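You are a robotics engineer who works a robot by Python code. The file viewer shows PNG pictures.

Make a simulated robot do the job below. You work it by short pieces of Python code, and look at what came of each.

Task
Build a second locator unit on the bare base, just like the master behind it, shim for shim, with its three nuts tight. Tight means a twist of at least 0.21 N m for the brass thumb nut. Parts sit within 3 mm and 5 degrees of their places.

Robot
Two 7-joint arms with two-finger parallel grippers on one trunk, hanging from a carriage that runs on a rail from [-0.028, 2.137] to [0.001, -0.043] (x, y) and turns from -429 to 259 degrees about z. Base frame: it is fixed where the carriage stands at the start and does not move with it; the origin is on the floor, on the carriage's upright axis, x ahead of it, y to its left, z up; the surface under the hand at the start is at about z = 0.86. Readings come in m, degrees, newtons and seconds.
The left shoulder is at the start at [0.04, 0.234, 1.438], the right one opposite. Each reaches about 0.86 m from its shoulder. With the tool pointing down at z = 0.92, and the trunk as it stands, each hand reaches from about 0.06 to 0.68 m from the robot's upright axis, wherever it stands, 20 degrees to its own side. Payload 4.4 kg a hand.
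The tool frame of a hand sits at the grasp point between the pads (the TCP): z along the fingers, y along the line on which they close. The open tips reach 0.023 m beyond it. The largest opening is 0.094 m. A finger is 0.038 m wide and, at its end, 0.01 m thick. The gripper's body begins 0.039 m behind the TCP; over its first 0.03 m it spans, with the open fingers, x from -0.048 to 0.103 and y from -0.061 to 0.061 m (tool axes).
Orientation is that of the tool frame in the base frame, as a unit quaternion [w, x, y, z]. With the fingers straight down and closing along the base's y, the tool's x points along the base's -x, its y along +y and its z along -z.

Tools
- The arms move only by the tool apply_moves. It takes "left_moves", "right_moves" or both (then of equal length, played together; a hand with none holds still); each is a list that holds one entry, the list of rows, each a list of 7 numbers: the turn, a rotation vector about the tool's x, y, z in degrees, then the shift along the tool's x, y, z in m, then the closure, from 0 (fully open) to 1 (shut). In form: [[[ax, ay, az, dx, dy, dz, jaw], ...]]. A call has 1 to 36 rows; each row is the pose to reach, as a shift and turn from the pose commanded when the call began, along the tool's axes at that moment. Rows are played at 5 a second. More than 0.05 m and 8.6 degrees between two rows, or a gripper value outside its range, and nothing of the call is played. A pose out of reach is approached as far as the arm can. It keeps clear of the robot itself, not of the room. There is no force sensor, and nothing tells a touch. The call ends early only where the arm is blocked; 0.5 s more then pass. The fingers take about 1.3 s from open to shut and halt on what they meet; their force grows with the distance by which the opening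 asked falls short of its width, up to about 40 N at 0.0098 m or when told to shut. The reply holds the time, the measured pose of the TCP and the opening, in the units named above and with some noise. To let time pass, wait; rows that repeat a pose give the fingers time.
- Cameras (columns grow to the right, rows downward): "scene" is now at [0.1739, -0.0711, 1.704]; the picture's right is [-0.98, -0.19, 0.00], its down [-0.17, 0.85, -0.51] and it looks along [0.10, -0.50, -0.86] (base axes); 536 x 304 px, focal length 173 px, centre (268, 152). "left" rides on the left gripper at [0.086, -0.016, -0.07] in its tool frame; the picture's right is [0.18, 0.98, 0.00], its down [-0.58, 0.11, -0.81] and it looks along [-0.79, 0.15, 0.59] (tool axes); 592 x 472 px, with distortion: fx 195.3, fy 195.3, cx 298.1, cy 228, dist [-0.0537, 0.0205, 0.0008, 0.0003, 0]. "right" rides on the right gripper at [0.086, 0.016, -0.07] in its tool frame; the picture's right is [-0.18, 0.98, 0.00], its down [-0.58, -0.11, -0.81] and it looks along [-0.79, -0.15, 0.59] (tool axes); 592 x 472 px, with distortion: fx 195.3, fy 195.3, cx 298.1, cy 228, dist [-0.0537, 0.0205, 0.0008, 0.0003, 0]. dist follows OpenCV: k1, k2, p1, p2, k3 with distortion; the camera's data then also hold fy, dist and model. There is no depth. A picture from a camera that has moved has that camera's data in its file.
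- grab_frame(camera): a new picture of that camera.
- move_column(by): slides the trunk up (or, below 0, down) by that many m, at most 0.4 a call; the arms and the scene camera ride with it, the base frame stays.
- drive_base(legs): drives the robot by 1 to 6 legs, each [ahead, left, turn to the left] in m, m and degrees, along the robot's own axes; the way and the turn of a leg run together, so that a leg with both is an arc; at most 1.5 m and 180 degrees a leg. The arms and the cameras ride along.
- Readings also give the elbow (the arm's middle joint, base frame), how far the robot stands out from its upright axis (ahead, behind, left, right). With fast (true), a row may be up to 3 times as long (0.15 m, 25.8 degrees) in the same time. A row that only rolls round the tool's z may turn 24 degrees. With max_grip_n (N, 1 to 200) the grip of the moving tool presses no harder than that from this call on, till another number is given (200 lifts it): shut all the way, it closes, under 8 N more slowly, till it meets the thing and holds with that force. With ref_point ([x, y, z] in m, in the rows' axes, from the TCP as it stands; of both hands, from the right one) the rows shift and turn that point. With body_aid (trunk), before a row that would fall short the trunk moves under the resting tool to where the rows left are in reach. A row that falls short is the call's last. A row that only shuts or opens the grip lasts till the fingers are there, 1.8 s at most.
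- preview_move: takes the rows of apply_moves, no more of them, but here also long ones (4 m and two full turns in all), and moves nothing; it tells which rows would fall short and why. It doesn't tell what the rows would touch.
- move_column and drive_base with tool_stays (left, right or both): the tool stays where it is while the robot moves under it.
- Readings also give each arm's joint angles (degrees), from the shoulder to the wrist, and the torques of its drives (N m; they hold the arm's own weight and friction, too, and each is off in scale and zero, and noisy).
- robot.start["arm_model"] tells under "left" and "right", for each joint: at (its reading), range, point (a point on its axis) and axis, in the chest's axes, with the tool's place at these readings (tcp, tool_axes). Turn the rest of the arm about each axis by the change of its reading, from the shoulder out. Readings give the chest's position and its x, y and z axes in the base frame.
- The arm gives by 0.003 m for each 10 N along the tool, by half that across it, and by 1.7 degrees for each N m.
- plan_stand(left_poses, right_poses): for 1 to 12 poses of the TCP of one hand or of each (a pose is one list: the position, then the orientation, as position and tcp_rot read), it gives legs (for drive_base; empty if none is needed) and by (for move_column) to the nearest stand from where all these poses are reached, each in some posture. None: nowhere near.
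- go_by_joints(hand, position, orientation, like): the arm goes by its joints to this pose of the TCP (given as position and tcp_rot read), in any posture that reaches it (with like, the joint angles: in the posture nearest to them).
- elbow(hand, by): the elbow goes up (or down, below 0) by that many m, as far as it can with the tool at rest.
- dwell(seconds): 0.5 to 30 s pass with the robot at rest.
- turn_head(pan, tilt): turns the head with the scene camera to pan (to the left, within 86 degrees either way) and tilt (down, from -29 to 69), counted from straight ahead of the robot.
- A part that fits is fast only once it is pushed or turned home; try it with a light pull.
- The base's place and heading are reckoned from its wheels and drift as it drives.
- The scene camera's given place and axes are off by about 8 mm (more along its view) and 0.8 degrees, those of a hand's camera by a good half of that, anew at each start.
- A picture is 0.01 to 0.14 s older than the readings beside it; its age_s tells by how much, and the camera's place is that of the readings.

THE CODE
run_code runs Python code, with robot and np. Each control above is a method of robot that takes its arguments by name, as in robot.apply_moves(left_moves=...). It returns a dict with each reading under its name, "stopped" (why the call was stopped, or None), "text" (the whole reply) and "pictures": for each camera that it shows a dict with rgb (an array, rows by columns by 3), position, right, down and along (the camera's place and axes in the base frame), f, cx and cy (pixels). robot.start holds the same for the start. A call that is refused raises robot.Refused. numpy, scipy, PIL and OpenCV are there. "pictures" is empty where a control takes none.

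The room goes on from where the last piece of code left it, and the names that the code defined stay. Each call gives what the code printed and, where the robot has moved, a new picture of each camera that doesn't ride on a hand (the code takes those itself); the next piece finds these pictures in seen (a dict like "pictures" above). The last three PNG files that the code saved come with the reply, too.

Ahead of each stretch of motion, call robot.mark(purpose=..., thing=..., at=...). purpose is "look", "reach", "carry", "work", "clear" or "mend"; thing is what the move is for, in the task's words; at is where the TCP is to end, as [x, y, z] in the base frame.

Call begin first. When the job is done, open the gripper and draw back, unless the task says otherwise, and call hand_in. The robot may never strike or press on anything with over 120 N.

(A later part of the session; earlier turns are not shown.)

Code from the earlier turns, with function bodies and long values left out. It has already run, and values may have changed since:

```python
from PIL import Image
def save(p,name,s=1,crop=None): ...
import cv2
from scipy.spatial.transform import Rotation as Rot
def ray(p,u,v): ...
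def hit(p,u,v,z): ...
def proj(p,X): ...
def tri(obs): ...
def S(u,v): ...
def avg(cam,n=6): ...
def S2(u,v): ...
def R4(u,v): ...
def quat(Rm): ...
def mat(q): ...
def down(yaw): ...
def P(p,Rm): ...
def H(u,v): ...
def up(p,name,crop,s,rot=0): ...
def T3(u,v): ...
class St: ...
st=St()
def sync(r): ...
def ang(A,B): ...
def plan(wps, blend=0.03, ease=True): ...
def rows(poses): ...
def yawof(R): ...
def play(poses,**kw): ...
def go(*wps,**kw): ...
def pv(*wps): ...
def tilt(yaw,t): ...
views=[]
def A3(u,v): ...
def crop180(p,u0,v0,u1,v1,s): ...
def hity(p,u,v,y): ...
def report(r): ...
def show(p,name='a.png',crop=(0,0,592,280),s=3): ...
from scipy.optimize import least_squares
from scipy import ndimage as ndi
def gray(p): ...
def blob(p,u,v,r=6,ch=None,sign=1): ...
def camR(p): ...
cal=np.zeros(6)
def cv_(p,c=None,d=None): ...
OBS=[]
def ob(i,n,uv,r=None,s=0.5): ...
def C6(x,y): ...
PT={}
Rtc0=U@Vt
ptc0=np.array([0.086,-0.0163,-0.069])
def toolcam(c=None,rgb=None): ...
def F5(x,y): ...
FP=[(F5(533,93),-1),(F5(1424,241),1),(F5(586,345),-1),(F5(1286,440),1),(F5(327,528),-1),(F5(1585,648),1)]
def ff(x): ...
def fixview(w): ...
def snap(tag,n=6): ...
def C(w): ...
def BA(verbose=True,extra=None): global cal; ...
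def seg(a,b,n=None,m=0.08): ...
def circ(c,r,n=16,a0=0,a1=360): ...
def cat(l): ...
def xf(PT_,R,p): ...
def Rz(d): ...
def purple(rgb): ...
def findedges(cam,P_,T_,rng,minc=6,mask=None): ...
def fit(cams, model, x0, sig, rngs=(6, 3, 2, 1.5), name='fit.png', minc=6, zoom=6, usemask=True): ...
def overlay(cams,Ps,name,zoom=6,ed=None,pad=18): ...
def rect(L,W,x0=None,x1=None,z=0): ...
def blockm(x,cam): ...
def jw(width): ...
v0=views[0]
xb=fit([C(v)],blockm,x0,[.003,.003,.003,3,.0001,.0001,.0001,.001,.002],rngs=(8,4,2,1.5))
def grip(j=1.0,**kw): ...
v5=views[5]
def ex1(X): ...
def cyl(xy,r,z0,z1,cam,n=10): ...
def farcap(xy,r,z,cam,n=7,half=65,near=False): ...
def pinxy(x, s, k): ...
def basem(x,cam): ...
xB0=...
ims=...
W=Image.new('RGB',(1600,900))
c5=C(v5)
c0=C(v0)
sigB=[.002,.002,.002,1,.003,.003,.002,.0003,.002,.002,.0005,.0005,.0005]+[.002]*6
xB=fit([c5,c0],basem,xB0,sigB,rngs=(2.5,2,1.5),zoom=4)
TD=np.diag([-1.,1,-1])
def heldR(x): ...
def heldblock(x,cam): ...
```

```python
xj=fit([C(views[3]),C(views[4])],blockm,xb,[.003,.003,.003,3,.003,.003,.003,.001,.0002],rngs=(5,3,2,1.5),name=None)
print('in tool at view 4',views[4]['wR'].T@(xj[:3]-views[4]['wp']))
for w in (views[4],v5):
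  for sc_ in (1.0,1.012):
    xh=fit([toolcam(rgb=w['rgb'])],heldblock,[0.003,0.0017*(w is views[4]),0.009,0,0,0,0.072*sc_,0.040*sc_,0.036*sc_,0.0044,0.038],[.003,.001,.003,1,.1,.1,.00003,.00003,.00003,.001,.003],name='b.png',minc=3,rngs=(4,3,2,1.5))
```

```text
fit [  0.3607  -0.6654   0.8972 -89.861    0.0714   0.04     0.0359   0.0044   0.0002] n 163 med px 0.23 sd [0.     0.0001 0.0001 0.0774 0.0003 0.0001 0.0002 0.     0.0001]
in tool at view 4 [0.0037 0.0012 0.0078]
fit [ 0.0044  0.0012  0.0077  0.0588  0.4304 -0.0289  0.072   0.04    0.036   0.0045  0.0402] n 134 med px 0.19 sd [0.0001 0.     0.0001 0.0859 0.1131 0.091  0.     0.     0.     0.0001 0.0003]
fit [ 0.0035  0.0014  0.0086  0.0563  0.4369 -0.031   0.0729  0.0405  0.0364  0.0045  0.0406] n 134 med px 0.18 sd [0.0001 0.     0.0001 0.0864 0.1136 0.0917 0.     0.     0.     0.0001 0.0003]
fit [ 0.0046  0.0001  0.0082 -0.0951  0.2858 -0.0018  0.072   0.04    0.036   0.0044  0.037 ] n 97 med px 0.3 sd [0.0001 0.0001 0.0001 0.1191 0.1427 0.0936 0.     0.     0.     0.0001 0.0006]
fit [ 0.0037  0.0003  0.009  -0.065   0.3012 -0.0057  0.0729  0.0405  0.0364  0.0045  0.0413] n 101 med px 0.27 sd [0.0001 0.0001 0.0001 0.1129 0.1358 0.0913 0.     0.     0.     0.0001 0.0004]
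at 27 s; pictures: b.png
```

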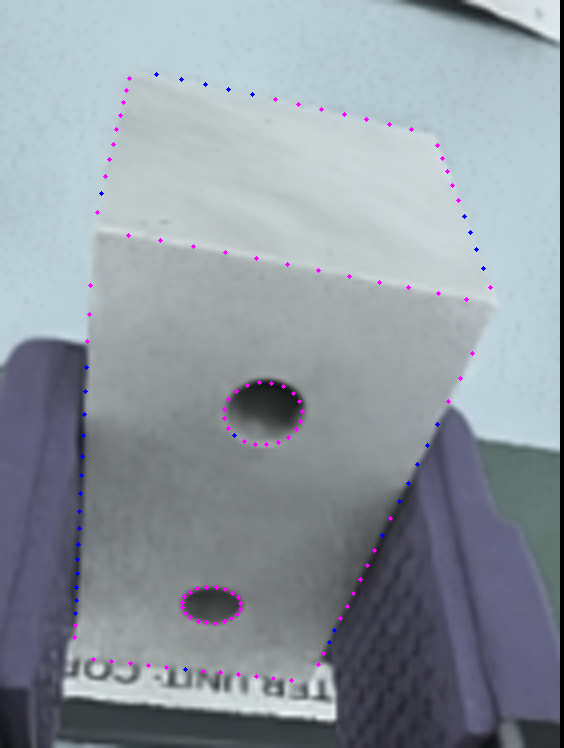

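```python
def boxm(x,cam,L=0.072,W=0.040):
    cx,cy,z,yaw,H=x;R=Rz(yaw);c=R.T@(cam['position']-x[:3])
    parts=rect(L,W)+[circ((-0.018,0,0),0.0045),circ((0.018,0,0),0.0045)]
    cs=[(-L/2,-W/2),(L/2,-W/2),(L/2,W/2),(-L/2,W/2)];vis=[c[1]<-W/2-.01,c[0]>L/2+.01,c[1]>W/2+.01,c[0]<-L/2-.01]
    key=('vis',cam.get('id'))
    vis=cam.setdefault('_vis',{}).setdefault(cam.get('obj'),vis)
    for i in range(4):
        if vis[i]: parts.append(seg((*cs[i],-H),(*cs[(i+1)%4],-H),8))
        if vis[i]!=vis[i-1]: parts.append(seg((*cs[i],0),(*cs[i],-H),6,m=0.15))
    return xf(cat(parts),R,np.array(x[:3]))
OBJ={};EF=[]
def addobj(n,model,x,sig): OBJ[n]=dict(m=model,x=np.array(x,float),x0=np.array(x,float),sig=np.array(sig,float))
def GBA(rngs=(2.5,1.5),extra=None,ids_=None):
    global cal
    names=sorted({o[1] for o in OBS});names=[n for n in names if sum(o[1]==n for o in OBS)>1]
    ob_=[o for o in OBS if o[1] in names];ids=sorted({o[0] for o in ob_}|{e[0] for e in EF});on=sorted({e[1] for e in EF})
    X0=np.array([tri([(C(views[o[0]]),*o[2]) for o in ob_ if o[1]==n])[0] for n in names])
    grp={i:([names.index(o[1]) for o in ob_ if o[0]==i],np.array([o[2] for o in ob_ if o[0]==i]),np.array([o[3] for o in ob_ if o[0]==i])) for i in ids if any(o[0]==i for o in ob_)}
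    a=9+6*len(ids);b=a+3*len(names);off={};k=b
    for n in on: off[n]=k;k+=len(OBJ[n]['x'])
    x=np.r_[cal,0.0178,0.0175,-0.0275,np.concatenate([views[i]['D'] for i in ids]),X0.ravel(),np.concatenate([OBJ[n]['x'] for n in on])]
    scale=np.r_[np.full(b,0.001),np.concatenate([np.minimum(OBJ[n]['sig'],np.where(OBJ[n]['sig']>0.05,1,0.001)) for n in on])]
    store=[dict(skip=e[2] if len(e)>2 else (),_vis={},obj=e[1]) for e in EF]
    masks={i:ndi.binary_dilation(ndi.binary_opening(purple(views[i]['rgb']),iterations=2),iterations=2) for i in ids}
    def cams(x): return {i:cv_(views[i],x[:6],x[9+6*k:15+6*k]) for k,i in enumerate(ids)}
    def ox(x,n): return x[off[n]:off[n]+len(OBJ[n]['x'])]
    for rng in rngs:
        cs=cams(x);ed=[findedges(cs[e[0]],*OBJ[e[1]]['m'](ox(x,e[1]),{**cs[e[0]],**s_}),rng,6,masks[e[0]]) for e,s_ in zip(EF,store)]
        def f(x):
            c=x[:6];D=x[9:a].reshape(-1,6);X=x[a:b].reshape(-1,3);cs=cams(x)
            aa,bb,h=x[6:9];XF=np.array([[aa,-.0471,.023],[aa,.0471,.023],[-aa,-.0471,.023],[-aa,.0471,.023],[bb,-.0471,h],[bb,.0471,h]])
            out=[c[:3]/0.008,c[3:]/np.radians(0.5),(D[:,:3]/0.0005).ravel(),(D[:,3:]/np.radians(0.1)).ravel(),((proj(toolcam(c),XF)-np.array([uv for uv,s in FP]))/0.7).ravel()]
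            for i,(ix,uv,s) in grp.items(): out.append(((proj(cs[i],X[ix])-uv)/s[:,None]).ravel())
            for n in on: out.append((ox(x,n)-OBJ[n]['x0'])/OBJ[n]['sig'])
            for e,s_,(E,nn,ok) in zip(EF,store,ed):
                out.append((((proj(cs[e[0]],OBJ[e[1]]['m'](ox(x,e[1]),{**cs[e[0]],**s_})[0])-E)*nn).sum(1))[ok]/0.8)
            if extra: out.append(extra(dict(zip(names,X)),{n:ox(x,n) for n in on}))
            return np.concatenate(out)
        for it in range(4):
            r0=f(x);J=np.stack([(f(x+np.eye(len(x))[j]*scale[j]*1e-3)-r0)/1e-3 for j in range(len(x))],1)
            w=1/np.sqrt(1+(r0/2)**2);Hs=(J*w[:,None]).T@(J*w[:,None]);x=x-np.linalg.solve(Hs,J.T@(w*w*r0))*scale
    sd=np.sqrt(np.diag(np.linalg.inv(Hs)))*scale
    cal=x[:6].copy();PT.update(zip(names,x[a:b].reshape(-1,3)))
    for k,i in enumerate(ids): views[i]['D']=x[9+6*k:15+6*k].copy()
    print('cal mm',cal[:3]*1000,'deg',np.degrees(cal[3:]),'sd',(sd[:3]*1000).round(2),np.degrees(sd[3:6]).round(2),'chi',(w*w*r0**2).sum().round(),len(r0))
    for n in on: OBJ[n]['x']=ox(x,n).copy();print(n,OBJ[n]['x'])
    print({i:((views[i]['D'][:3]*1000).round(1).tolist(),np.degrees(views[i]['D'][3:]).round(2).tolist()) for i in ids})
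xB1=xB.copy();xB1[9]=0.036;sg=np.array(sigB);sg[9]=0.00005
addobj('base',basem,xB1,sg)
addobj('b1old',boxm,[0.423,-0.670,0.897,-80.6,0.04],[.01,.01,.01,3,.003]);addobj('b1',boxm,[0.3607,-0.6654,0.897,-89.9,0.04],[.01,.01,.01,3,.003])
c5=C(v5)
def initbox(cam,ua,ub,z):
    a=hit(cam,*ua,z);b=hit(cam,*ub,z);print('sp',np.linalg.norm(a-b));return [*(a+b)/2,np.degrees(np.arctan2(*(b-a)[[1,0]]))]
def getob(i,n): return [o[2] for o in OBS if o[0]==i and o[1]==n][0]
addobj('b2',boxm,initbox(c5,getob(5,'b2a'),getob(5,'b2b'),0.917)+[0.06],[.01,.01,.01,3,.003])
addobj('b3',boxm,initbox(c5,getob(5,'b3a'),getob(5,'b3b'),0.881)+[0.024],[.01,.01,.01,3,.003])
OBS[:]=[o for o in OBS if o[1][:2] not in('b1','b2','b3') and o[1][0]!='c' and o[1]!='ped0']
EF[:]=[(0,'base'),(5,'base',[(1,0),(1,1)]),(0,'b1old'),(2,'b1old'),(3,'b1'),(4,'b1'),(0,'b2'),(5,'b2'),(0,'b3'),(5,'b3')]
for n,i in (('b1old',2),('b2',5),('b3',5)):
    OBJ[n]['x']=fit([C(views[i])],boxm,OBJ[n]['x'],OBJ[n]['sig'],name=None)
def ex2(X,O):
    o=[(X[n][2]-X['ora'][2])/0.0002 for n in ('orb','or1','or2')]+[(X[n][2]-X['boltBR'][2])/0.0003 for n in ('boltTR','boltBL')]
    o+=[(X[n+'a'][2]-X[n+'b'][2])/0.0002 for n in ('y1','r1')]+[(np.linalg.norm(X[a]-X[b])-0.036)/0.0002 for a,b in (('y1a','y1b'),('r1a','r1b'),('ora','orb'))]
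    o+=[(O['b1'][2]-O['b1old'][2])/0.0001]+[(O[n][2]-O[n][4]-O['b1'][2]+O['b1'][4])/0.0002 for n in ('b1old','b2','b3')]
    return np.array(o)
import time;t=time.time();GBA(extra=ex2);print(time.time()-t)
xB=OBJ['base']['x']
for s in range(3): print(pinxy(xB,s,0),pinxy(xB,s,1))
xh=fit([toolcam(rgb=v5['rgb'])],heldblock,[0.004,0,0.008,0,0,0,0.072,0.040,0.036,0.0045,0.040],[.003,.001,.003,1,.3,.3,.00003,.00003,.00003,.001,.001],name='b.png',minc=3,rngs=(4,3,2,1.5))
```

```text
sp 0.035944124346390376
sp 0.036124813021034555
fit [  0.4231  -0.67     0.8985 -80.4354   0.0387] n 116 med px 0.13 sd [0.0001 0.0001 0.0003 0.1346 0.0005]
fit [  0.4988  -0.4831   0.9176 -34.0923   0.0596] n 122 med px 0.13 sd [0.0005 0.0001 0.0003 0.1215 0.0003]
fit [ 0.2688 -0.4443  0.8827 -6.712   0.0249] n 96 med px 0.13 sd [0.0001 0.0001 0.0003 0.1422 0.0015]
cal mm [1.0954 0.6469 9.9216] deg [-0.1449  0.3253 -0.095 ] sd [0.27 0.29 0.47] [0.08 0.12 0.09] chi 204.0 1463
b1 [  0.3606  -0.6655   0.8974 -89.7306   0.0398]
b1old [  0.4234  -0.6704   0.8974 -80.3178   0.0398]
b2 [  0.4986  -0.4826   0.9171 -33.8998   0.0595]
b3 [ 0.2689 -0.4444  0.8819 -6.5677  0.0243]
base [ 0.2576 -0.5307  0.8755  0.6698  0.3211  0.1222  0.1053 -0.0001  0.0271  0.036   0.0036  0.0038  0.0039  0.1081  0.0814  0.0735  0.0448  0.0888  0.0649]
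{0: ([-0.6, -0.3, 0.3], [-0.08, -0.03, -0.03]), 1: ([0.3, 0.6, -0.4], [0.09, 0.02, 0.1]), 2: ([-0.3, 0.0, -0.1], [0.02, 0.1, 0.06]), 3: ([0.1, -0.0, 0.4], [0.07, 0.02, -0.06]), 4: ([-0.1, -0.7, -0.1], [-0.2, 0.0, -0.01]), 5: ([0.8, 0.3, -0.3], [0.01, -0.05, -0.04])}
23.413687705993652
[ 0.3625 -0.5024] [ 0.3629 -0.5384]
[ 0.2572 -0.5036] [ 0.2576 -0.5396]
[ 0.1519 -0.5049] [ 0.1524 -0.5409]
fit [0.0046 0.0001 0.0082 0.0115 0.2393 0.0521 0.072  0.04   0.036  0.0044 0.0406] n 101 med px 0.26 sd [0.0001 0.0001 0.0001 0.1254 0.1215 0.181  0.     0.     0.     0.0001 0.0004]
at 27 s; pictures: b.png
```

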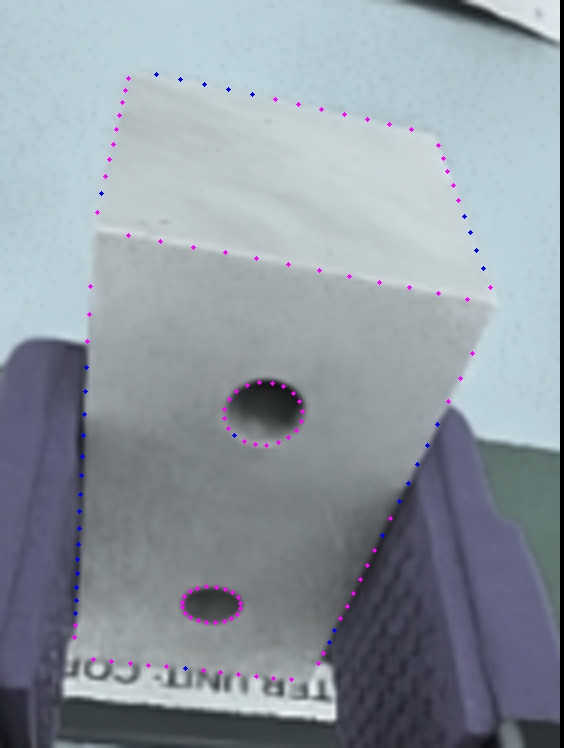

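```python
def hullmask(cam,X,grow=2):
    m=np.zeros((472,592),np.uint8);cv2.fillConvexPoly(m,cv2.convexHull(proj(cam,X).round().astype(np.int32)),1);return ndi.binary_dilation(m>0,iterations=grow)
def boxpts(x0,x1,W,z0,z1): return np.array([(a,b,c) for a in (x0,x1) for b in (-W/2,W/2) for c in (z0,z1)])
STK=[0,0,0]   # height of what sits on each station
def stmask(cam):
    m=np.zeros((472,592),bool)
    for s in range(3):
        if STK[s]>0:
            c=(pinxy(xB,s,0)+pinxy(xB,s,1))/2
            m|=hullmask(cam,boxpts(-0.039,0.039,0.046,0,STK[s])@Rz(xB[3]-90).T+[*c,xB[2]],1)
    return m
def locm(cam):
    x=xB;L,W=x[4:6]
    out=[xf(cat([seg((L/2,-W/2,0),(L/2,W/2,0),12),seg((-L/2,-W/2,0),(-L/2,W/2,0),12),seg((-L/2,-W/2,0),(L/2,-W/2,0),24),seg((-L/2,W/2,0),(L/2,W/2,0),24)]),Rz(x[3]),x[:3])];low=[np.ones(len(out[0][0]),bool)]
    for s in range(3):
        for k in (0,1):
            h=x[13+2*s+k];xy=pinxy(x,s,k);z0=x[2]+STK[s]+0.005;o=[]
            if k==0:
                if z0<x[2]+h-0.028: o+=cyl(xy,x[10],z0,x[2]+h-0.024,cam,10)
                o+=cyl(xy,x[11],x[2]+h-0.014,x[2]+h-0.004,cam,4)+[farcap(xy,x[11]-0.001,x[2]+h,cam,4,45)]
            elif z0<x[2]+h-0.008: o+=cyl(xy,x[12],z0,x[2]+h-0.005,cam,8)
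            out+=o;low+=[np.zeros(len(a[0]),bool) for a in o]
    return (*cat(out),np.concatenate(low))
def loc(w,held=None,name='fit.png',extra=None):
    d=np.zeros(6);sig=np.r_[[0.001]*3,[np.radians(0.12)]*3]
    m=ndi.binary_dilation(ndi.binary_opening(purple(w['rgb']),iterations=2),iterations=3)
    if held is not None: m|=hullmask(toolcam(),held,3)
    for rng in (3.5,2.5,1.5):
        c=cv_(w,cal,d);P_,T_,low=locm(c)
        if extra is not None: P_=np.r_[P_,extra[0]];T_=np.r_[T_,extra[1]];low=np.r_[low,np.zeros(len(extra[0]),bool)]
        E,n,ok=findedges(c,P_,T_,rng,6,m)
        sm=stmask(c);ok&=~(low&sm[np.clip(E[:,1].round().astype(int),0,471),np.clip(E[:,0].round().astype(int),0,591)])
        s=least_squares(lambda z:np.r_[(((proj(cv_(w,cal,z*sig),P_)-E)*n).sum(1))[ok]/0.6,z],d/sig,loss='cauchy',f_scale=1.5);d=s.x*sig
    w['D']=d;c=C(w)
    Rt=camR(c)@camR(toolcam()).T;pt=c['position']-Rt@toolcam()['position'];w['vp'],w['vR']=pt,Rt
    print('loc n',ok.sum(),'med px',np.median(np.abs(s.fun[:-6]*0.6)).round(2),'vis-cmd mm',((pt-w['cp'])*1000).round(1),'rot',Rot.from_matrix(Rt@w['cR'].T).as_rotvec(degrees=True).round(2))
    if name: overlay([c],[P_[ok]],name,3,pad=30)
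    return pt,Rt
def center(s): return (pinxy(xB,s,0)+pinxy(xB,s,1))/2
def holeerr(pt,Rt,xh,s,H,flip=False):
    Rp=Rt@heldR(xh);pp=pt+Rt@xh[:3];e=[]
    for a in (-0.018,0.018):
        q=pp+Rp@np.array([a,0,-H]);k=int(np.argmin([np.linalg.norm(q[:2]-pinxy(xB,s,k)) for k in (0,1)]));e.append(q[:2]-pinxy(xB,s,k));print(' hole over',['stud','dowel'][k],'off mm',(e[-1]*1000).round(2),'gap to top mm',round((q[2]-xB[2]-xB[13+2*s+k])*1000,1))
    return np.mean(e,0)
xh[4:6]=0
yB=xB[3]-90
Rg=down(yB-xh[3]);tgt=np.r_[center(2),0]-Rg@xh[:3];tgt[2]=xB[2]+xB[17]+0.0482+0.006;print(tgt)
go(dict(p=tgt+[0.02,0.007,0.012],R=Rg,b=0.02,v=0.15),dict(p=tgt,v=0.06))
held=boxpts(-.036,.036,.04,-.04,0)@heldR(xh).T+xh[:3]
v=snap('hover st3');pt,Rt=loc(v,held);e=holeerr(pt,Rt,xh,2,0.04)
```

```text
[ 0.1521 -0.5275  1.0186]
t 28.5 p [ 0.1505 -0.5277  1.0191] err mm [-1.6 -0.2  0.5] rot err [-0.08 -0.24  0.15] w 0.0399 stop None
  q [62.2, 67.1, -102.5, 114.4, 61.4, -61.4, 83.4] elb [0.4241, -0.4641, 1.3515] tq [13.9, 6.68, 6.01, 3.28, 0.2, -0.03, -0.03] cz 1.4385
  !! ["left joints allow a turn about the tool's z of: [260.0, -90.0]"]
view 6 hover st3 tool-cmd mm [-2.  -0.2 -0.1] read-cmd [-1.6 -0.2  0.5]
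loc n 142 med px 0.16 vis-cmd mm [-0.8  0.2 -0.6] rot [-0.08 -0.12  0.02]
 hole over stud off mm [-0.69  0.16] gap to top mm 5.4
 hole over dowel off mm [-0.68  0.17] gap to top mm 29.3
at 28 s; pictures: scene, fit.png
```

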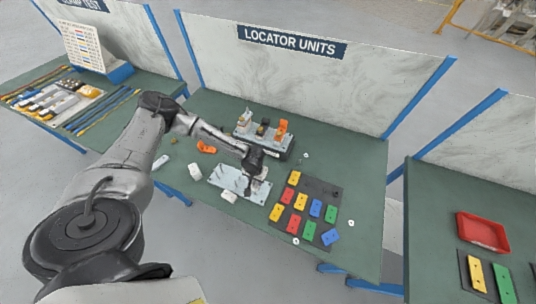

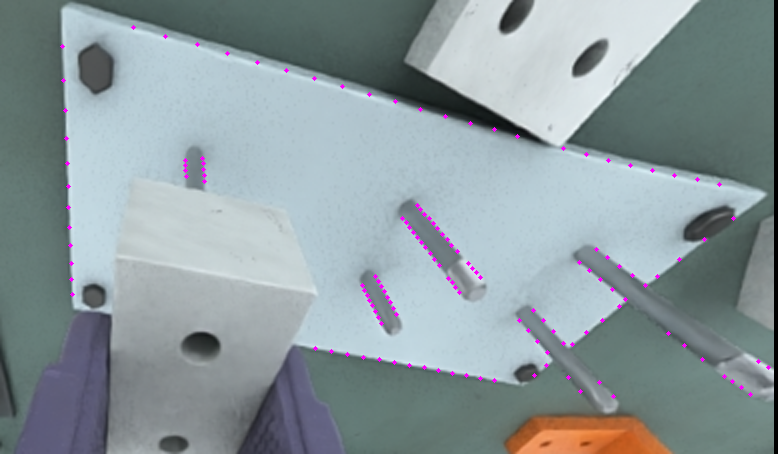

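```python
p0=st.p+[0.0007,-0.0002,0]
go(dict(p=p0+[0,0,-0.002],v=0.02,b=0.001),dict(p=p0+[0,0,-0.016],v=0.025))
v=snap('on stud3');pt,Rt=loc(v,held)
xh2=fit([toolcam(rgb=v['rgb'])],heldblock,xh,[.003,.001,.003,1,1,1,.00003,.00003,.00003,.001,.001],name='b.png',minc=3,rngs=(4,3,2,1.5))
e=holeerr(pt,Rt,xh,2,0.04)
```

```text
t 29.9 p [ 0.1526 -0.5275  1.0041] err mm [-0.2  0.2  1.5] rot err [-0.16 -0.16 -0.01] w 0.0399 stop None
  q [60.6, 66.0, -102.7, 112.3, 60.5, -59.7, 83.2] elb [0.4169, -0.4652, 1.3429] tq [14.14, 7.12, 6.01, 3.26, 0.18, -0.08, -0.02] cz 1.4385
  !! ["left joints allow a turn about the tool's z of: [260.0, -90.0]"]
view 7 on stud3 tool-cmd mm [-0.5 -0.2  0.8] read-cmd [-0.2  0.2  1.5]
loc n 141 med px 0.14 vis-cmd mm [-0.1 -0.4  0.4] rot [-0.01  0.09 -0.03]
fit [0.0046 0.0001 0.0082 0.0071 0.2676 0.1854 0.072  0.04   0.036  0.0045 0.0406] n 107 med px 0.21 sd [0.0001 0.0001 0.0001 0.1293 0.1147 0.2345 0.     0.     0.     0.0001 0.0003]
 hole over stud off mm [ 0.51 -0.65] gap to top mm -9.6
 hole over dowel off mm [ 0.49 -0.65] gap to top mm 14.3
at 30 s; pictures: scene, fit.png, b.png
```

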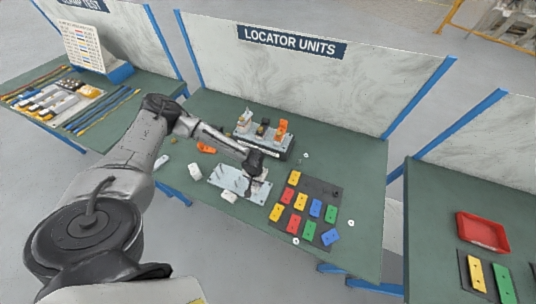

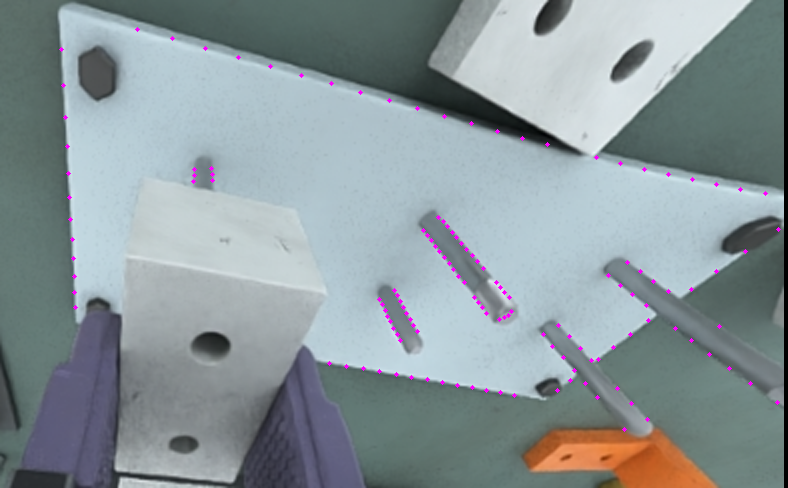

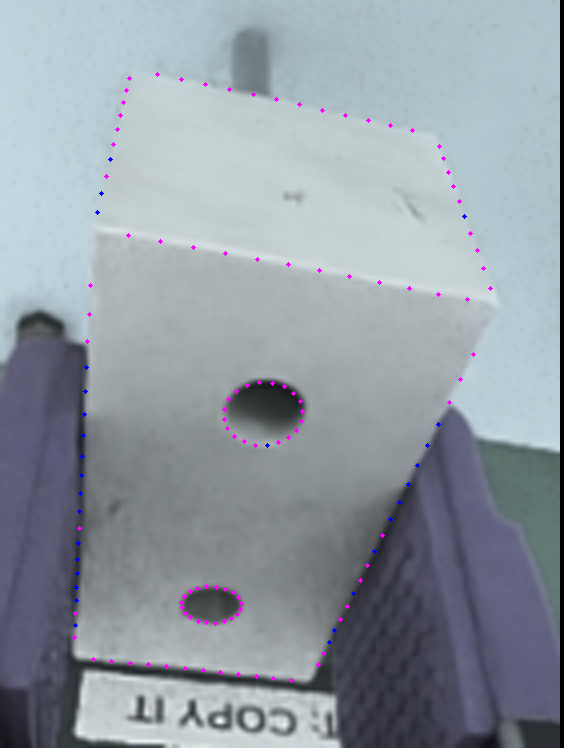

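```python
p0=st.p+[-0.0003,0.0003,0]
go(dict(p=[p0[0],p0[1],0.982],v=0.03),dict(p=[p0[0],p0[1],0.928],v=0.06))
v=snap('down3')
xh2=fit([toolcam(rgb=v['rgb'])],heldblock,xh,[.003,.001,.003,1,1,1,.00003,.00003,.00003,.001,.001],name=None,minc=3,rngs=(4,3,2,1.5));show(v)
```

```text
t 32.3 p [ 0.1518 -0.5282  0.928 ] err mm [-0.7 -0.8  0. ] rot err [ 0.    0.   -0.01] w 0.0399 stop None
  q [54.0, 59.5, -104.4, 101.1, 57.1, -51.5, 83.1] elb [0.3911, -0.4682, 1.303] tq [13.64, 7.59, 4.96, 3.07, 0.39, -0.05, -0.01] cz 1.4397
  !! ["left joints allow a turn about the tool's z of: [270.0, -100.0]"]
view 8 down3 tool-cmd mm [-0.8 -0.6 -0.2] read-cmd [-0.7 -0.8  0. ]
fit [ 0.0048  0.      0.0079 -0.1734  0.2878  0.1101  0.072   0.04    0.036   0.0049  0.0404] n 98 med px 0.23 sd [0.0001 0.0001 0.0001 0.1342 0.1239 0.1791 0.     0.     0.     0.0001 0.0003]
at 32 s; pictures: scene, a.png
```

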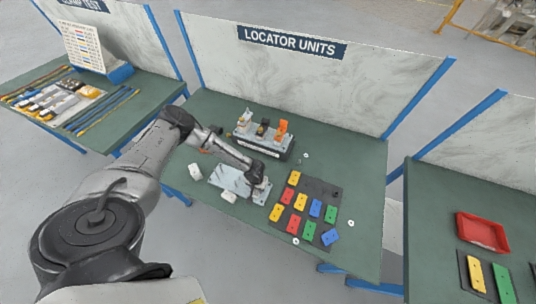

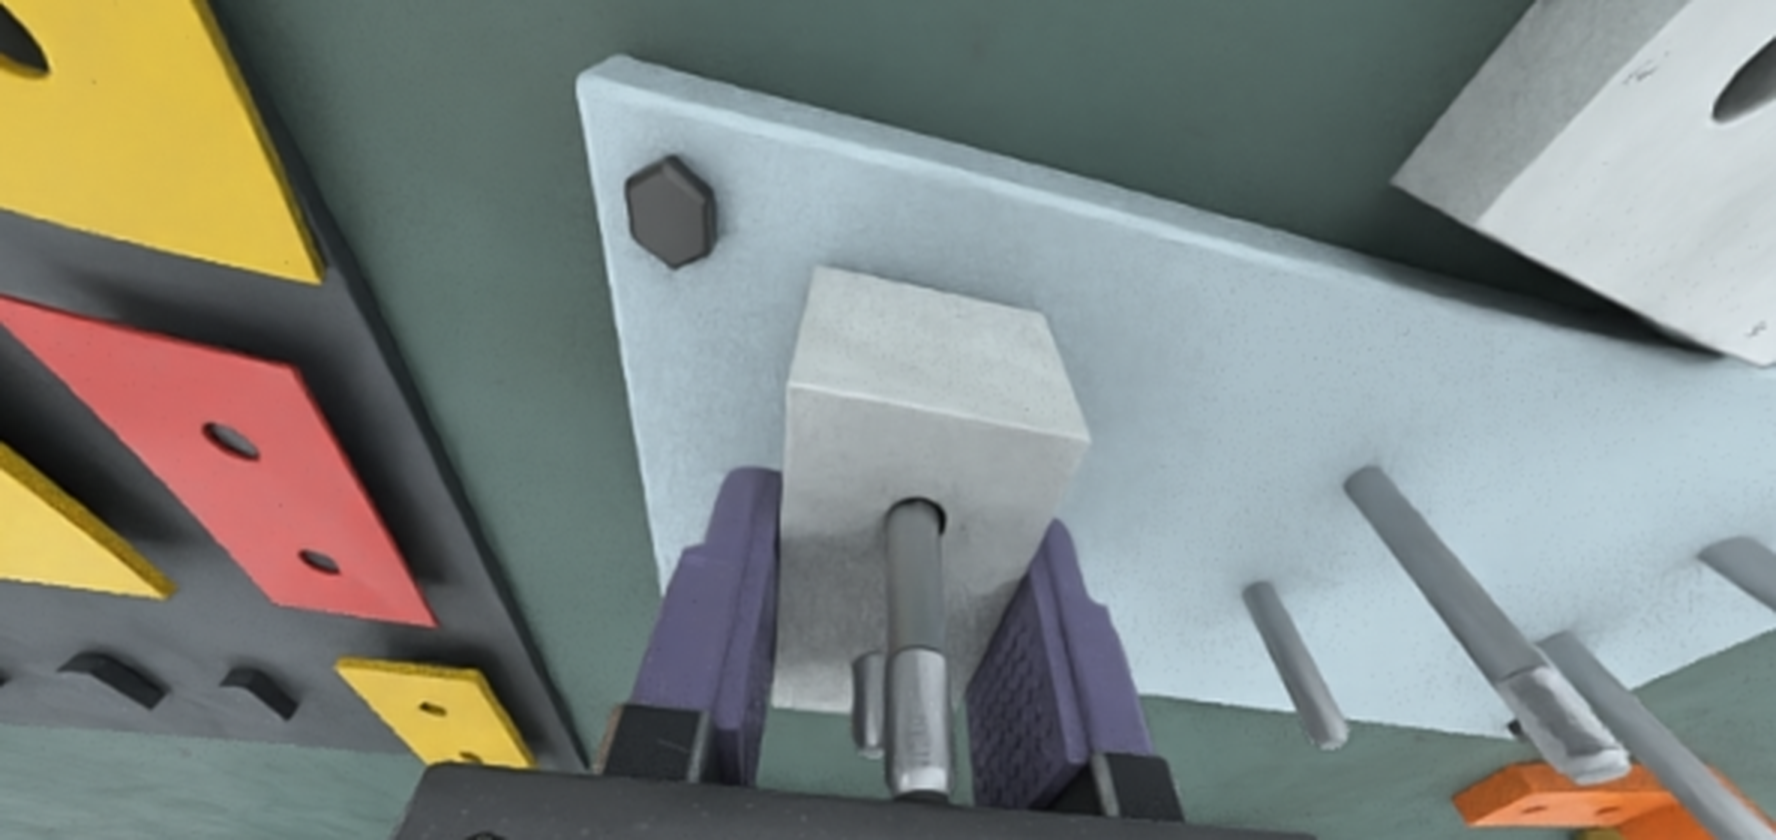

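```python
STK[2]=0.040
robot.mark(purpose='clear',thing='the 36 mm riser block',at=[0.152,-0.5275,0.928])
grip(jw(0.06))
b3=OBJ['b3']['x'].copy()
Rg=down(b3[3]-90);g=np.r_[b3[:2],b3[2]+0.0135]+Rg@[0.003,0,0]
robot.mark(purpose='reach',thing='the 24 mm riser block',at=g.tolist())
go(dict(p=[0.152,-0.523,0.965],b=0.02,v=0.14),dict(p=[0.158,-0.455,0.985],b=0.03),dict(p=g+[0,0.003,0.075],R=Rg,jaw=0,b=0.04),dict(p=g+[0,0,0.026],v=0.1))
v=snap('hover b3');x=fit([C(v)],boxm,b3,[.004,.004,.002,3,.0005]);print(b3,'in tool',v['wR'].T@(x[:3]-v['wp']));show(v)
```

```text
t 33.3 p [ 0.1517 -0.5283  0.928 ] err mm [-0.8 -0.9  0. ] rot err [-0.    0.16 -0.01] w 0.0598 stop None
  q [54.0, 59.5, -104.4, 101.1, 57.0, -51.5, 83.2] elb [0.3911, -0.4682, 1.303] tq [12.85, 8.18, 3.83, 1.62, 0.21, -0.15, -0.08] cz 1.4397
  !! ["left joints allow a turn about the tool's z of: [270.0, -100.0]"]
t 35.8 p [ 0.2678 -0.4425  0.9213] err mm [-1.4 -1.1 -0.1] rot err [ 0.17  0.15 -0.08] w 0.094 stop None
  q [46.0, 74.1, -109.7, 111.2, 42.8, -41.9, 81.4] elb [0.4682, -0.4162, 1.3392] tq [9.24, 11.7, 2.4, 1.58, 0.28, -0.02, -0.1] cz 1.4399
  !! ["left joints allow a turn about the tool's z of: [270.0, -100.0]"]
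view 9 hover b3 tool-cmd mm [-1.5 -1.4 -0.3] read-cmd [-1.4 -1.1 -0.1]
fit [ 0.2673 -0.4454  0.882  -6.5965  0.0245] n 108 med px 0.14 sd [0.0001 0.0001 0.0001 0.1529 0.0002]
[ 0.2689 -0.4444  0.8819 -6.5677  0.0243] in tool [-0.0027 -0.      0.039 ]
at 36 s; pictures: scene, fit.png, a.png
```

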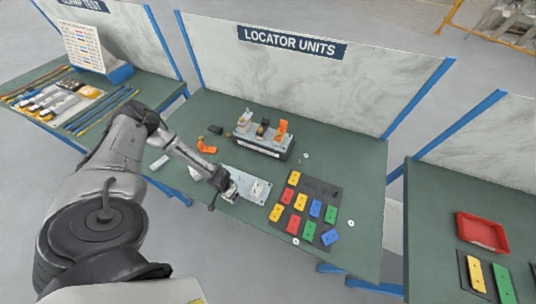

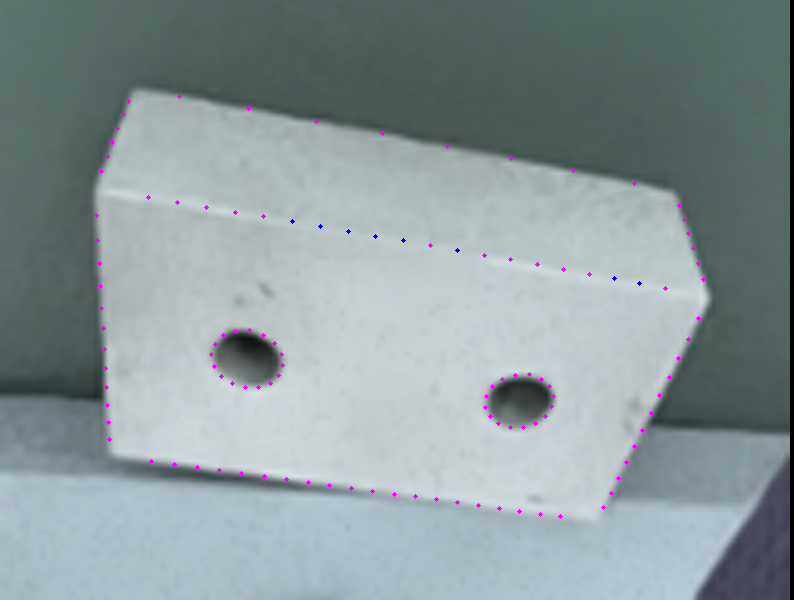

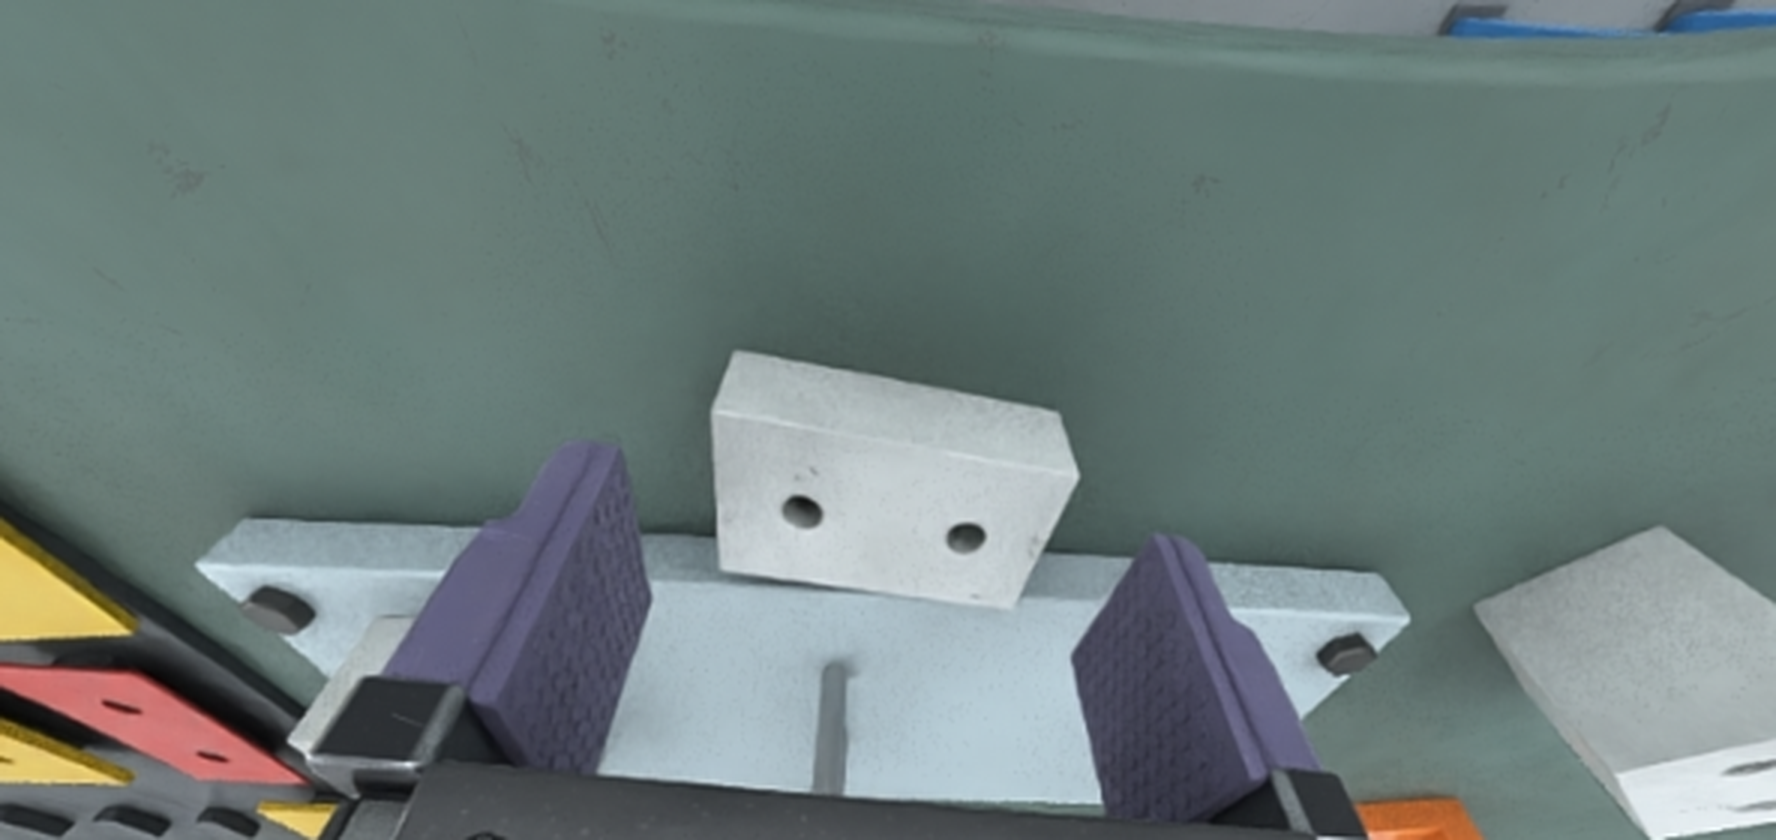

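```python
go(dict(p=st.p+[0,0,-0.0255],v=0.06))
robot.mark(purpose='carry',thing='the 24 mm riser block',at=[0.2574,-0.5216,0.9155])
grip(1.0)
def heldblock2(x,cam):
    L,W,sp,r,H=x[6:11]
    parts=rect(L,W)+[circ((-sp/2,0,0),r,20),circ((sp/2,0,0),r,20),seg((-L/2,W/2,-H),(L/2,W/2,-H),14),seg((-L/2,W/2,0),(-L/2,W/2,-H),8),seg((L/2,W/2,0),(L/2,W/2,-H),8)]
    return xf(cat(parts),heldR(x),x[:3])
v=snap('grip b3')
sH=[.003,.001,.003,1,.2,.2,.00003,.00003,.00003,.001,.001]
xh=fit([toolcam(rgb=v['rgb'])],heldblock2,[-0.0027,0,0.0135,90,0,0,0.072,0.040,0.036,0.0045,0.0245],sH,name='b.png',minc=3,rngs=(5,3,2,1.5))
Rg=down(yB+90+(90-xh[3]));tgt=np.r_[center(1),0]-Rg@xh[:3];tgt[2]=xB[2]+xB[15]+xh[2]+0.0245+0.006;print(tgt,yawof(Rg))
wp=[dict(p=st.p+[0,0.002,0.05],b=0.025,v=0.14),dict(p=[0.263,-0.462,1.012],R=down(-55),b=0.03),dict(p=tgt+[0,0,0.016],R=Rg,b=0.012),dict(p=tgt,v=0.05)]
pv(*wp)
```

```text
t 37.1 p [ 0.2695 -0.442   0.8952] err mm [ 0.3 -0.6 -0.7] rot err [ 0.09  0.08 -0.08] w 0.094 stop None
  q [43.5, 70.8, -109.5, 106.5, 41.5, -39.4, 82.6] elb [0.4571, -0.4207, 1.3238] tq [8.89, 11.64, 2.42, 2.09, 0.17, -0.09, -0.07] cz 1.4399
  !! ["left joints allow a turn about the tool's z of: [270.0, -100.0]"]
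t 38.4 p [ 0.2695 -0.4421  0.8953] err mm [ 0.3 -0.7 -0.6] rot err [ 0.09  0.08 -0.08] w 0.0721 stop None
  q [43.5, 70.8, -109.5, 106.5, 41.5, -39.4, 82.6] elb [0.4571, -0.4207, 1.3238] tq [9.29, 11.81, 2.26, 2.37, 0.16, -0.35, 0.03] cz 1.4399
  !! ["left joints allow a turn about the tool's z of: [270.0, -100.0]"]
view 10 grip b3 tool-cmd mm [-0.2 -0.7 -1.2] read-cmd [ 0.3 -0.7 -0.6]
fit [-0.0029  0.0002  0.0123 89.9948  1.0638 -0.031   0.072   0.04    0.036   0.0044  0.0246] n 103 med px 0.13 sd [0.0001 0.0001 0.0001 0.1813 0.1655 0.1687 0.     0.     0.     0.0001 0.0002]
[ 0.2546 -0.5218  0.9919] 0.6750718640990528
19 rows: every row is in reach
at 38 s; pictures: scene, b.png
```

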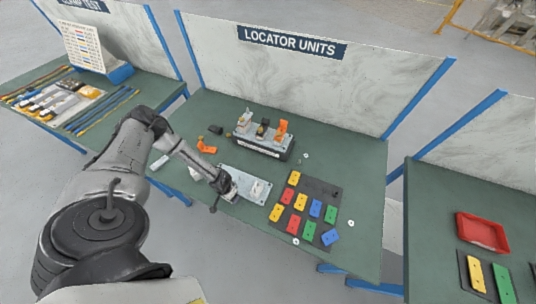

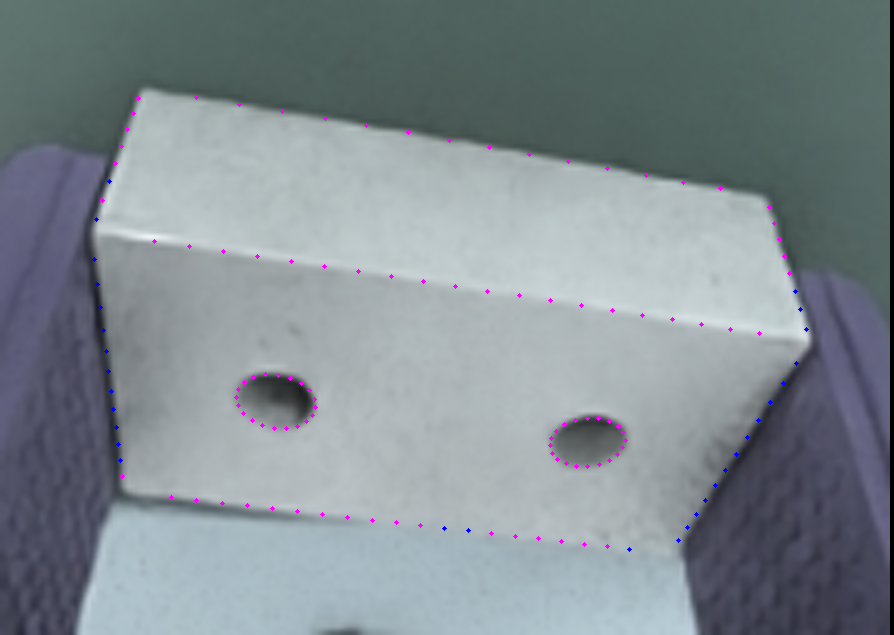

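```python
xh[4:6]=0;xh[0]=-0.0031;xh[2]=0.0128
tgt=np.r_[center(1),0]-Rg@xh[:3];tgt[2]=xB[2]+xB[15]+xh[2]+0.0245+0.006
wp[2]['p']=tgt+[0,0,0.016];wp[3]['p']=tgt
go(*wp)
held=boxpts(-.036,.036,.04,-.0245,0)@heldR(xh).T+xh[:3]
v=snap('hover st2');pt,Rt=loc(v,held);e=holeerr(pt,Rt,xh,1,0.0245)
x=fit([toolcam(rgb=v['rgb'])],heldblock2,xh,sH,name=None,minc=3,rngs=(5,3,2,1.5));show(v)
```

```text
t 42.5 p [ 0.2545 -0.5225  0.9933] err mm [ 0.2 -0.7  1. ] rot err [ 0.11  0.12 -0.1 ] w 0.0721 stop None
  q [53.7, 78.1, -100.3, 111.3, 62.0, -51.6, 160.8] elb [0.479, -0.4148, 1.3672] tq [10.69, 10.43, 5.04, 1.53, 0.14, 0.0, -0.07] cz 1.4366
  !! ["left joints allow a turn about the tool's z of: [340.0, -10.0]"]
view 11 hover st2 tool-cmd mm [-0.2 -0.5  0.3] read-cmd [ 0.2 -0.7  1. ]
loc n 65 med px 0.13 vis-cmd mm [-0.7 -2.5 -0.2] rot [ 0.07  0.13 -0.15]
 hole over dowel off mm [-0.84 -2.49] gap to top mm 34.5
 hole over stud off mm [-0.74 -2.49] gap to top mm 5.8
fit [-0.0028  0.0002  0.0122 90.1359  0.2461  0.0494  0.072   0.04    0.036   0.0044  0.0249] n 95 med px 0.19 sd [0.0002 0.0001 0.0002 0.2082 0.1952 0.1817 0.     0.     0.     0.0001 0.0002]
at 43 s; pictures: scene, fit.png, a.png
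```

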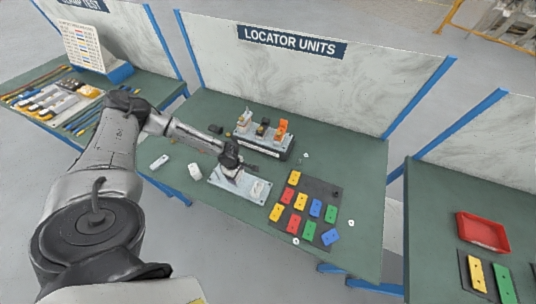

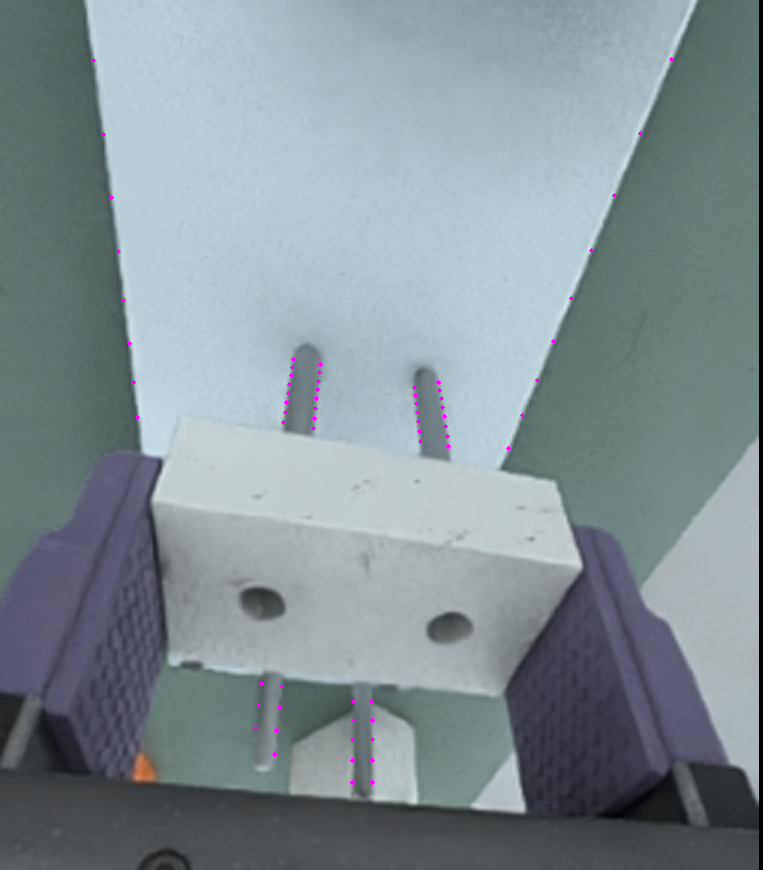

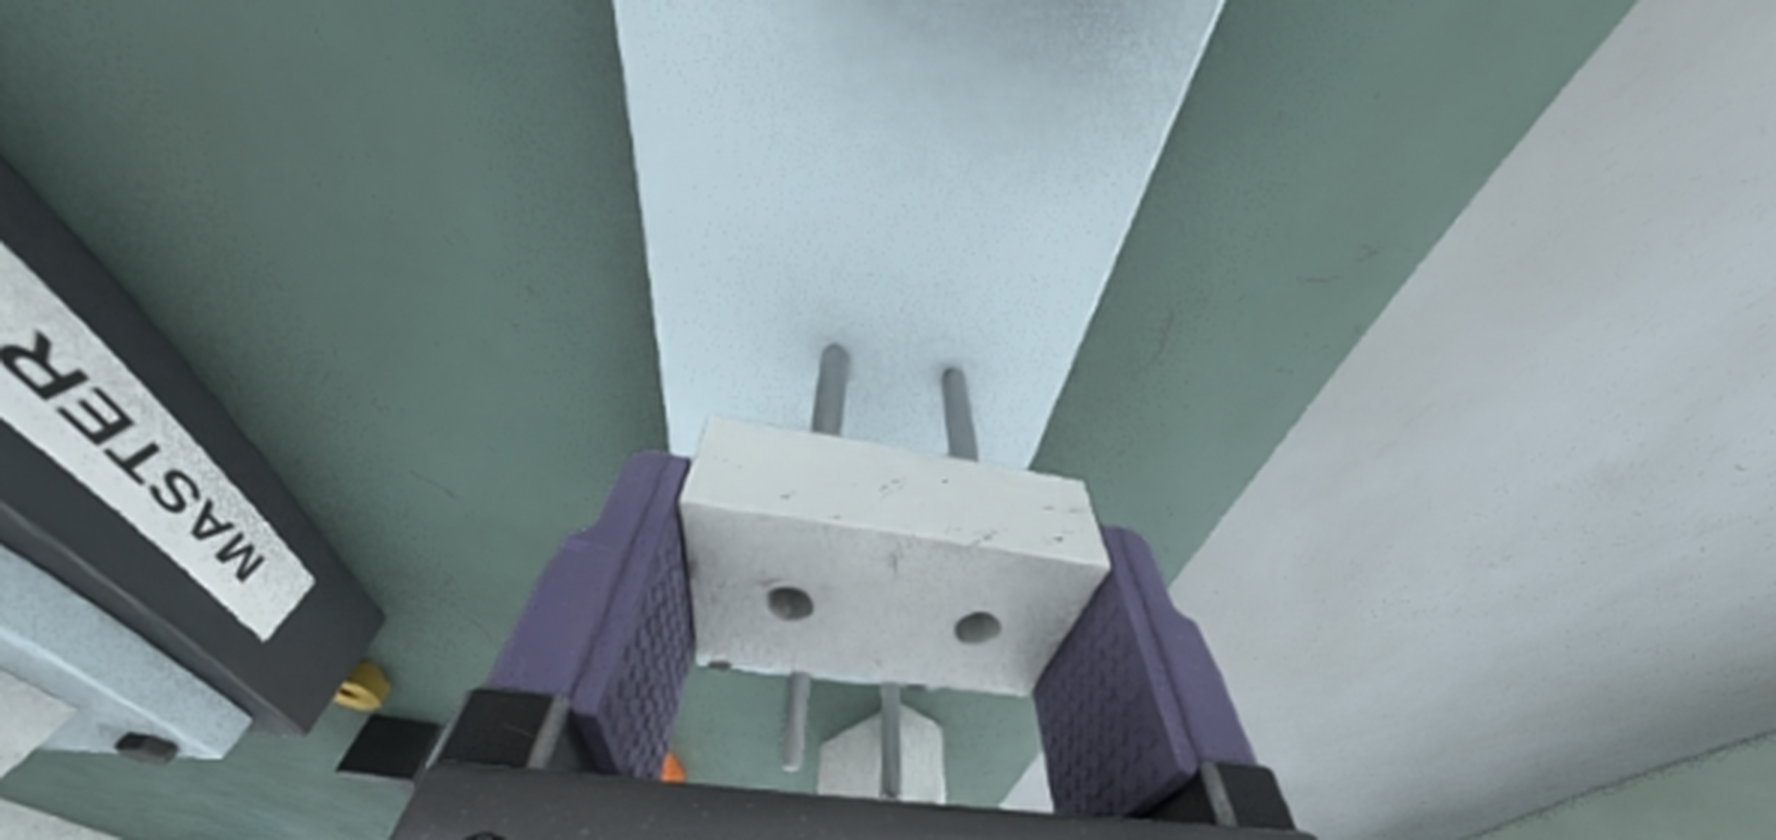

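```python
def basem(x,cam):
    L,W=x[4:6];out=[xf(cat([seg((L/2,-W/2,0),(L/2,W/2,0),12),seg((-L/2,-W/2,0),(-L/2,W/2,0),12),seg((-L/2,-W/2,0),(L/2,-W/2,0),24),seg((-L/2,W/2,0),(L/2,W/2,0),24)]),Rz(x[3]),x[:3])]
    for s in range(3):
        for k in (0,1):
            if (s,k) in cam.get('skip',()): continue
            h=x[13+2*s+k];xy=pinxy(x,s,k)
            out+=[farcap(xy,x[10] if k==0 else x[12],x[2],cam,4,50,near=True)]
            if k==0:
                out+=cyl(xy,x[10],x[2]+0.008,x[2]+h-0.026,cam,8)+cyl(xy,x[11],x[2]+h-0.014,x[2]+h-0.004,cam,4)+[farcap(xy,x[11]-0.001,x[2]+h,cam,4,45)]
            else: out+=cyl(xy,x[12],x[2]+0.008,x[2]+h-0.005,cam,8)+[farcap(xy,x[12]-0.001,x[2]+h,cam,4,45)]
    return cat(out)
OBJ['base']['m']=basem
h1=hullmask(toolcam(),boxpts(-.036,.036,.04,-.04,0)@TD.T+[0.0046,0,0.0082],3);h3=hullmask(toolcam(),held,3)
for i in (5,6,7,8): views[i]['mask']=h1
views[11]['mask']=h3
views[9]['mask']=hullmask(C(views[9]),boxpts(-.036,.036,.04,-.0245,0)@Rz(b3[3]).T+b3[:3],2)|stmask(C(views[9]))
_fe=findedges
def findedges(cam,P_,T_,rng,minc=6,mask=None):
    if cam.get('mask') is not None: mask=cam['mask'] if mask is None else (mask|cam['mask'])
    return _fe(cam,P_,T_,rng,minc,mask)
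import inspect
def cv_(p,c=None,d=None):
    c=cal if c is None else c
    M=p.get('_M');
    if M is None or not np.array_equal(p.get('_Mk'),p['along']): M=camR(p);p['_M']=M;p['_Mk']=np.array(p['along'])
    q={k:p[k] for k in ('f','fy','cx','cy','dist','rgb')}
    pos=p['position']+M@c[:3];M2=M@Rot.from_rotvec(c[3:]).as_matrix()
    if d is not None: pos=pos+d[:3];M2=Rot.from_rotvec(d[3:]).as_matrix()@M2
    q.update(position=pos,right=M2[:,0],down=M2[:,1],along=M2[:,2],mask=p.get('mask'));return q
def toolcam(c=None,rgb=None):
    w={k:views[0][k] for k in ('f','fy','cx','cy','dist','rgb')};w.update(position=ptc0,right=Rtc0[:,0],down=Rtc0[:,1],along=Rtc0[:,2])
    if rgb is not None: w['rgb']=rgb
    return cv_(w,c)
views[9]['mask']=stmask(C(views[9]))
EF[:]=EF[:10]+[(6,'base'),(7,'base'),(8,'base',[(2,0),(2,1)]),(11,'base',[(2,0),(2,1)]),(9,'b3'),(9,'base',[(2,0),(2,1),(0,0),(0,1),(1,1)])]
t=time.time();GBA(extra=ex2,rngs=(3,1.5));print(time.time()-t)
xB=OBJ['base']['x'];yB=xB[3]-90
for s in range(3): print(pinxy(xB,s,0),pinxy(xB,s,1))
overlay([C(views[i]) for i in (11,9)],[basem(xB,C(views[i]))[0] for i in (11,9)],'b.png',3)
w=views[11];c=C(w);Rt=camR(c)@camR(toolcam()).T;pt=c['position']-Rt@toolcam()['position'];print((pt-w['cp'])*1000)
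x=fit([toolcam(rgb=w['rgb'])],heldblock2,xh,sH,name=None,minc=3,rngs=(5,3,2,1.5));e=holeerr(pt,Rt,x,1,0.0245)
```

```text
cal mm [1.197  0.7101 9.1422] deg [-0.1105  0.307  -0.1465] sd [0.23 0.28 0.43] [0.06 0.09 0.07] chi 321.0 2177
b1 [  0.3604  -0.6649   0.898  -89.7054   0.0397]
b1old [  0.4231  -0.6697   0.898  -80.3011   0.0396]
b2 [  0.4979  -0.4819   0.9178 -33.8618   0.0595]
b3 [ 0.2681 -0.4439  0.8828 -6.5355  0.0245]
base [ 0.2569 -0.5297  0.8772  0.7207  0.3202  0.1216  0.1052  0.0001  0.0267  0.036   0.0037  0.0039  0.0039  0.1072  0.0807  0.0708  0.0467  0.0881  0.0644]
{0: ([-0.8, -0.3, 0.4], [-0.1, -0.07, 0.01]), 1: ([0.3, 0.4, -0.1], [0.04, -0.01, 0.09]), 2: ([-0.4, 0.0, -0.1], [0.03, 0.08, 0.05]), 3: ([0.1, -0.0, 0.4], [0.06, 0.02, -0.06]), 4: ([-0.2, -0.7, -0.1], [-0.24, -0.0, -0.02]), 5: ([0.3, 0.3, 0.0], [-0.05, -0.06, -0.01]), 6: ([0.6, 0.2, -0.1], [0.03, -0.04, -0.01]), 7: ([-0.2, -0.3, -0.2], [0.03, 0.07, 0.0]), 8: ([0.0, 0.1, -0.3], [0.02, -0.0, 0.03]), 9: ([0.8, 0.7, 0.2], [0.03, 0.04, 0.03]), 11: ([-0.4, -1.0, -0.2], [-0.01, 0.07, -0.08])}
46.55930852890015
[ 0.3619 -0.5016] [ 0.3623 -0.5377]
[ 0.2567 -0.503 ] [ 0.2571 -0.539 ]
[ 0.1514 -0.5043] [ 0.1519 -0.5403]
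[-0.6032 -1.69    0.0523]
fit [-0.002   0.0001  0.0116 90.1179  0.3753 -0.0623  0.072   0.04    0.036   0.0044  0.0248] n 95 med px 0.19 sd [0.0002 0.0001 0.0002 0.2141 0.2087 0.1902 0.     0.     0.     0.0001 0.0002]
 hole over dowel off mm [-1.48 -2.37] gap to top mm 32.4
 hole over stud off mm [-1.4  -2.41] gap to top mm 8.3
at 43 s; pictures: b.png
```

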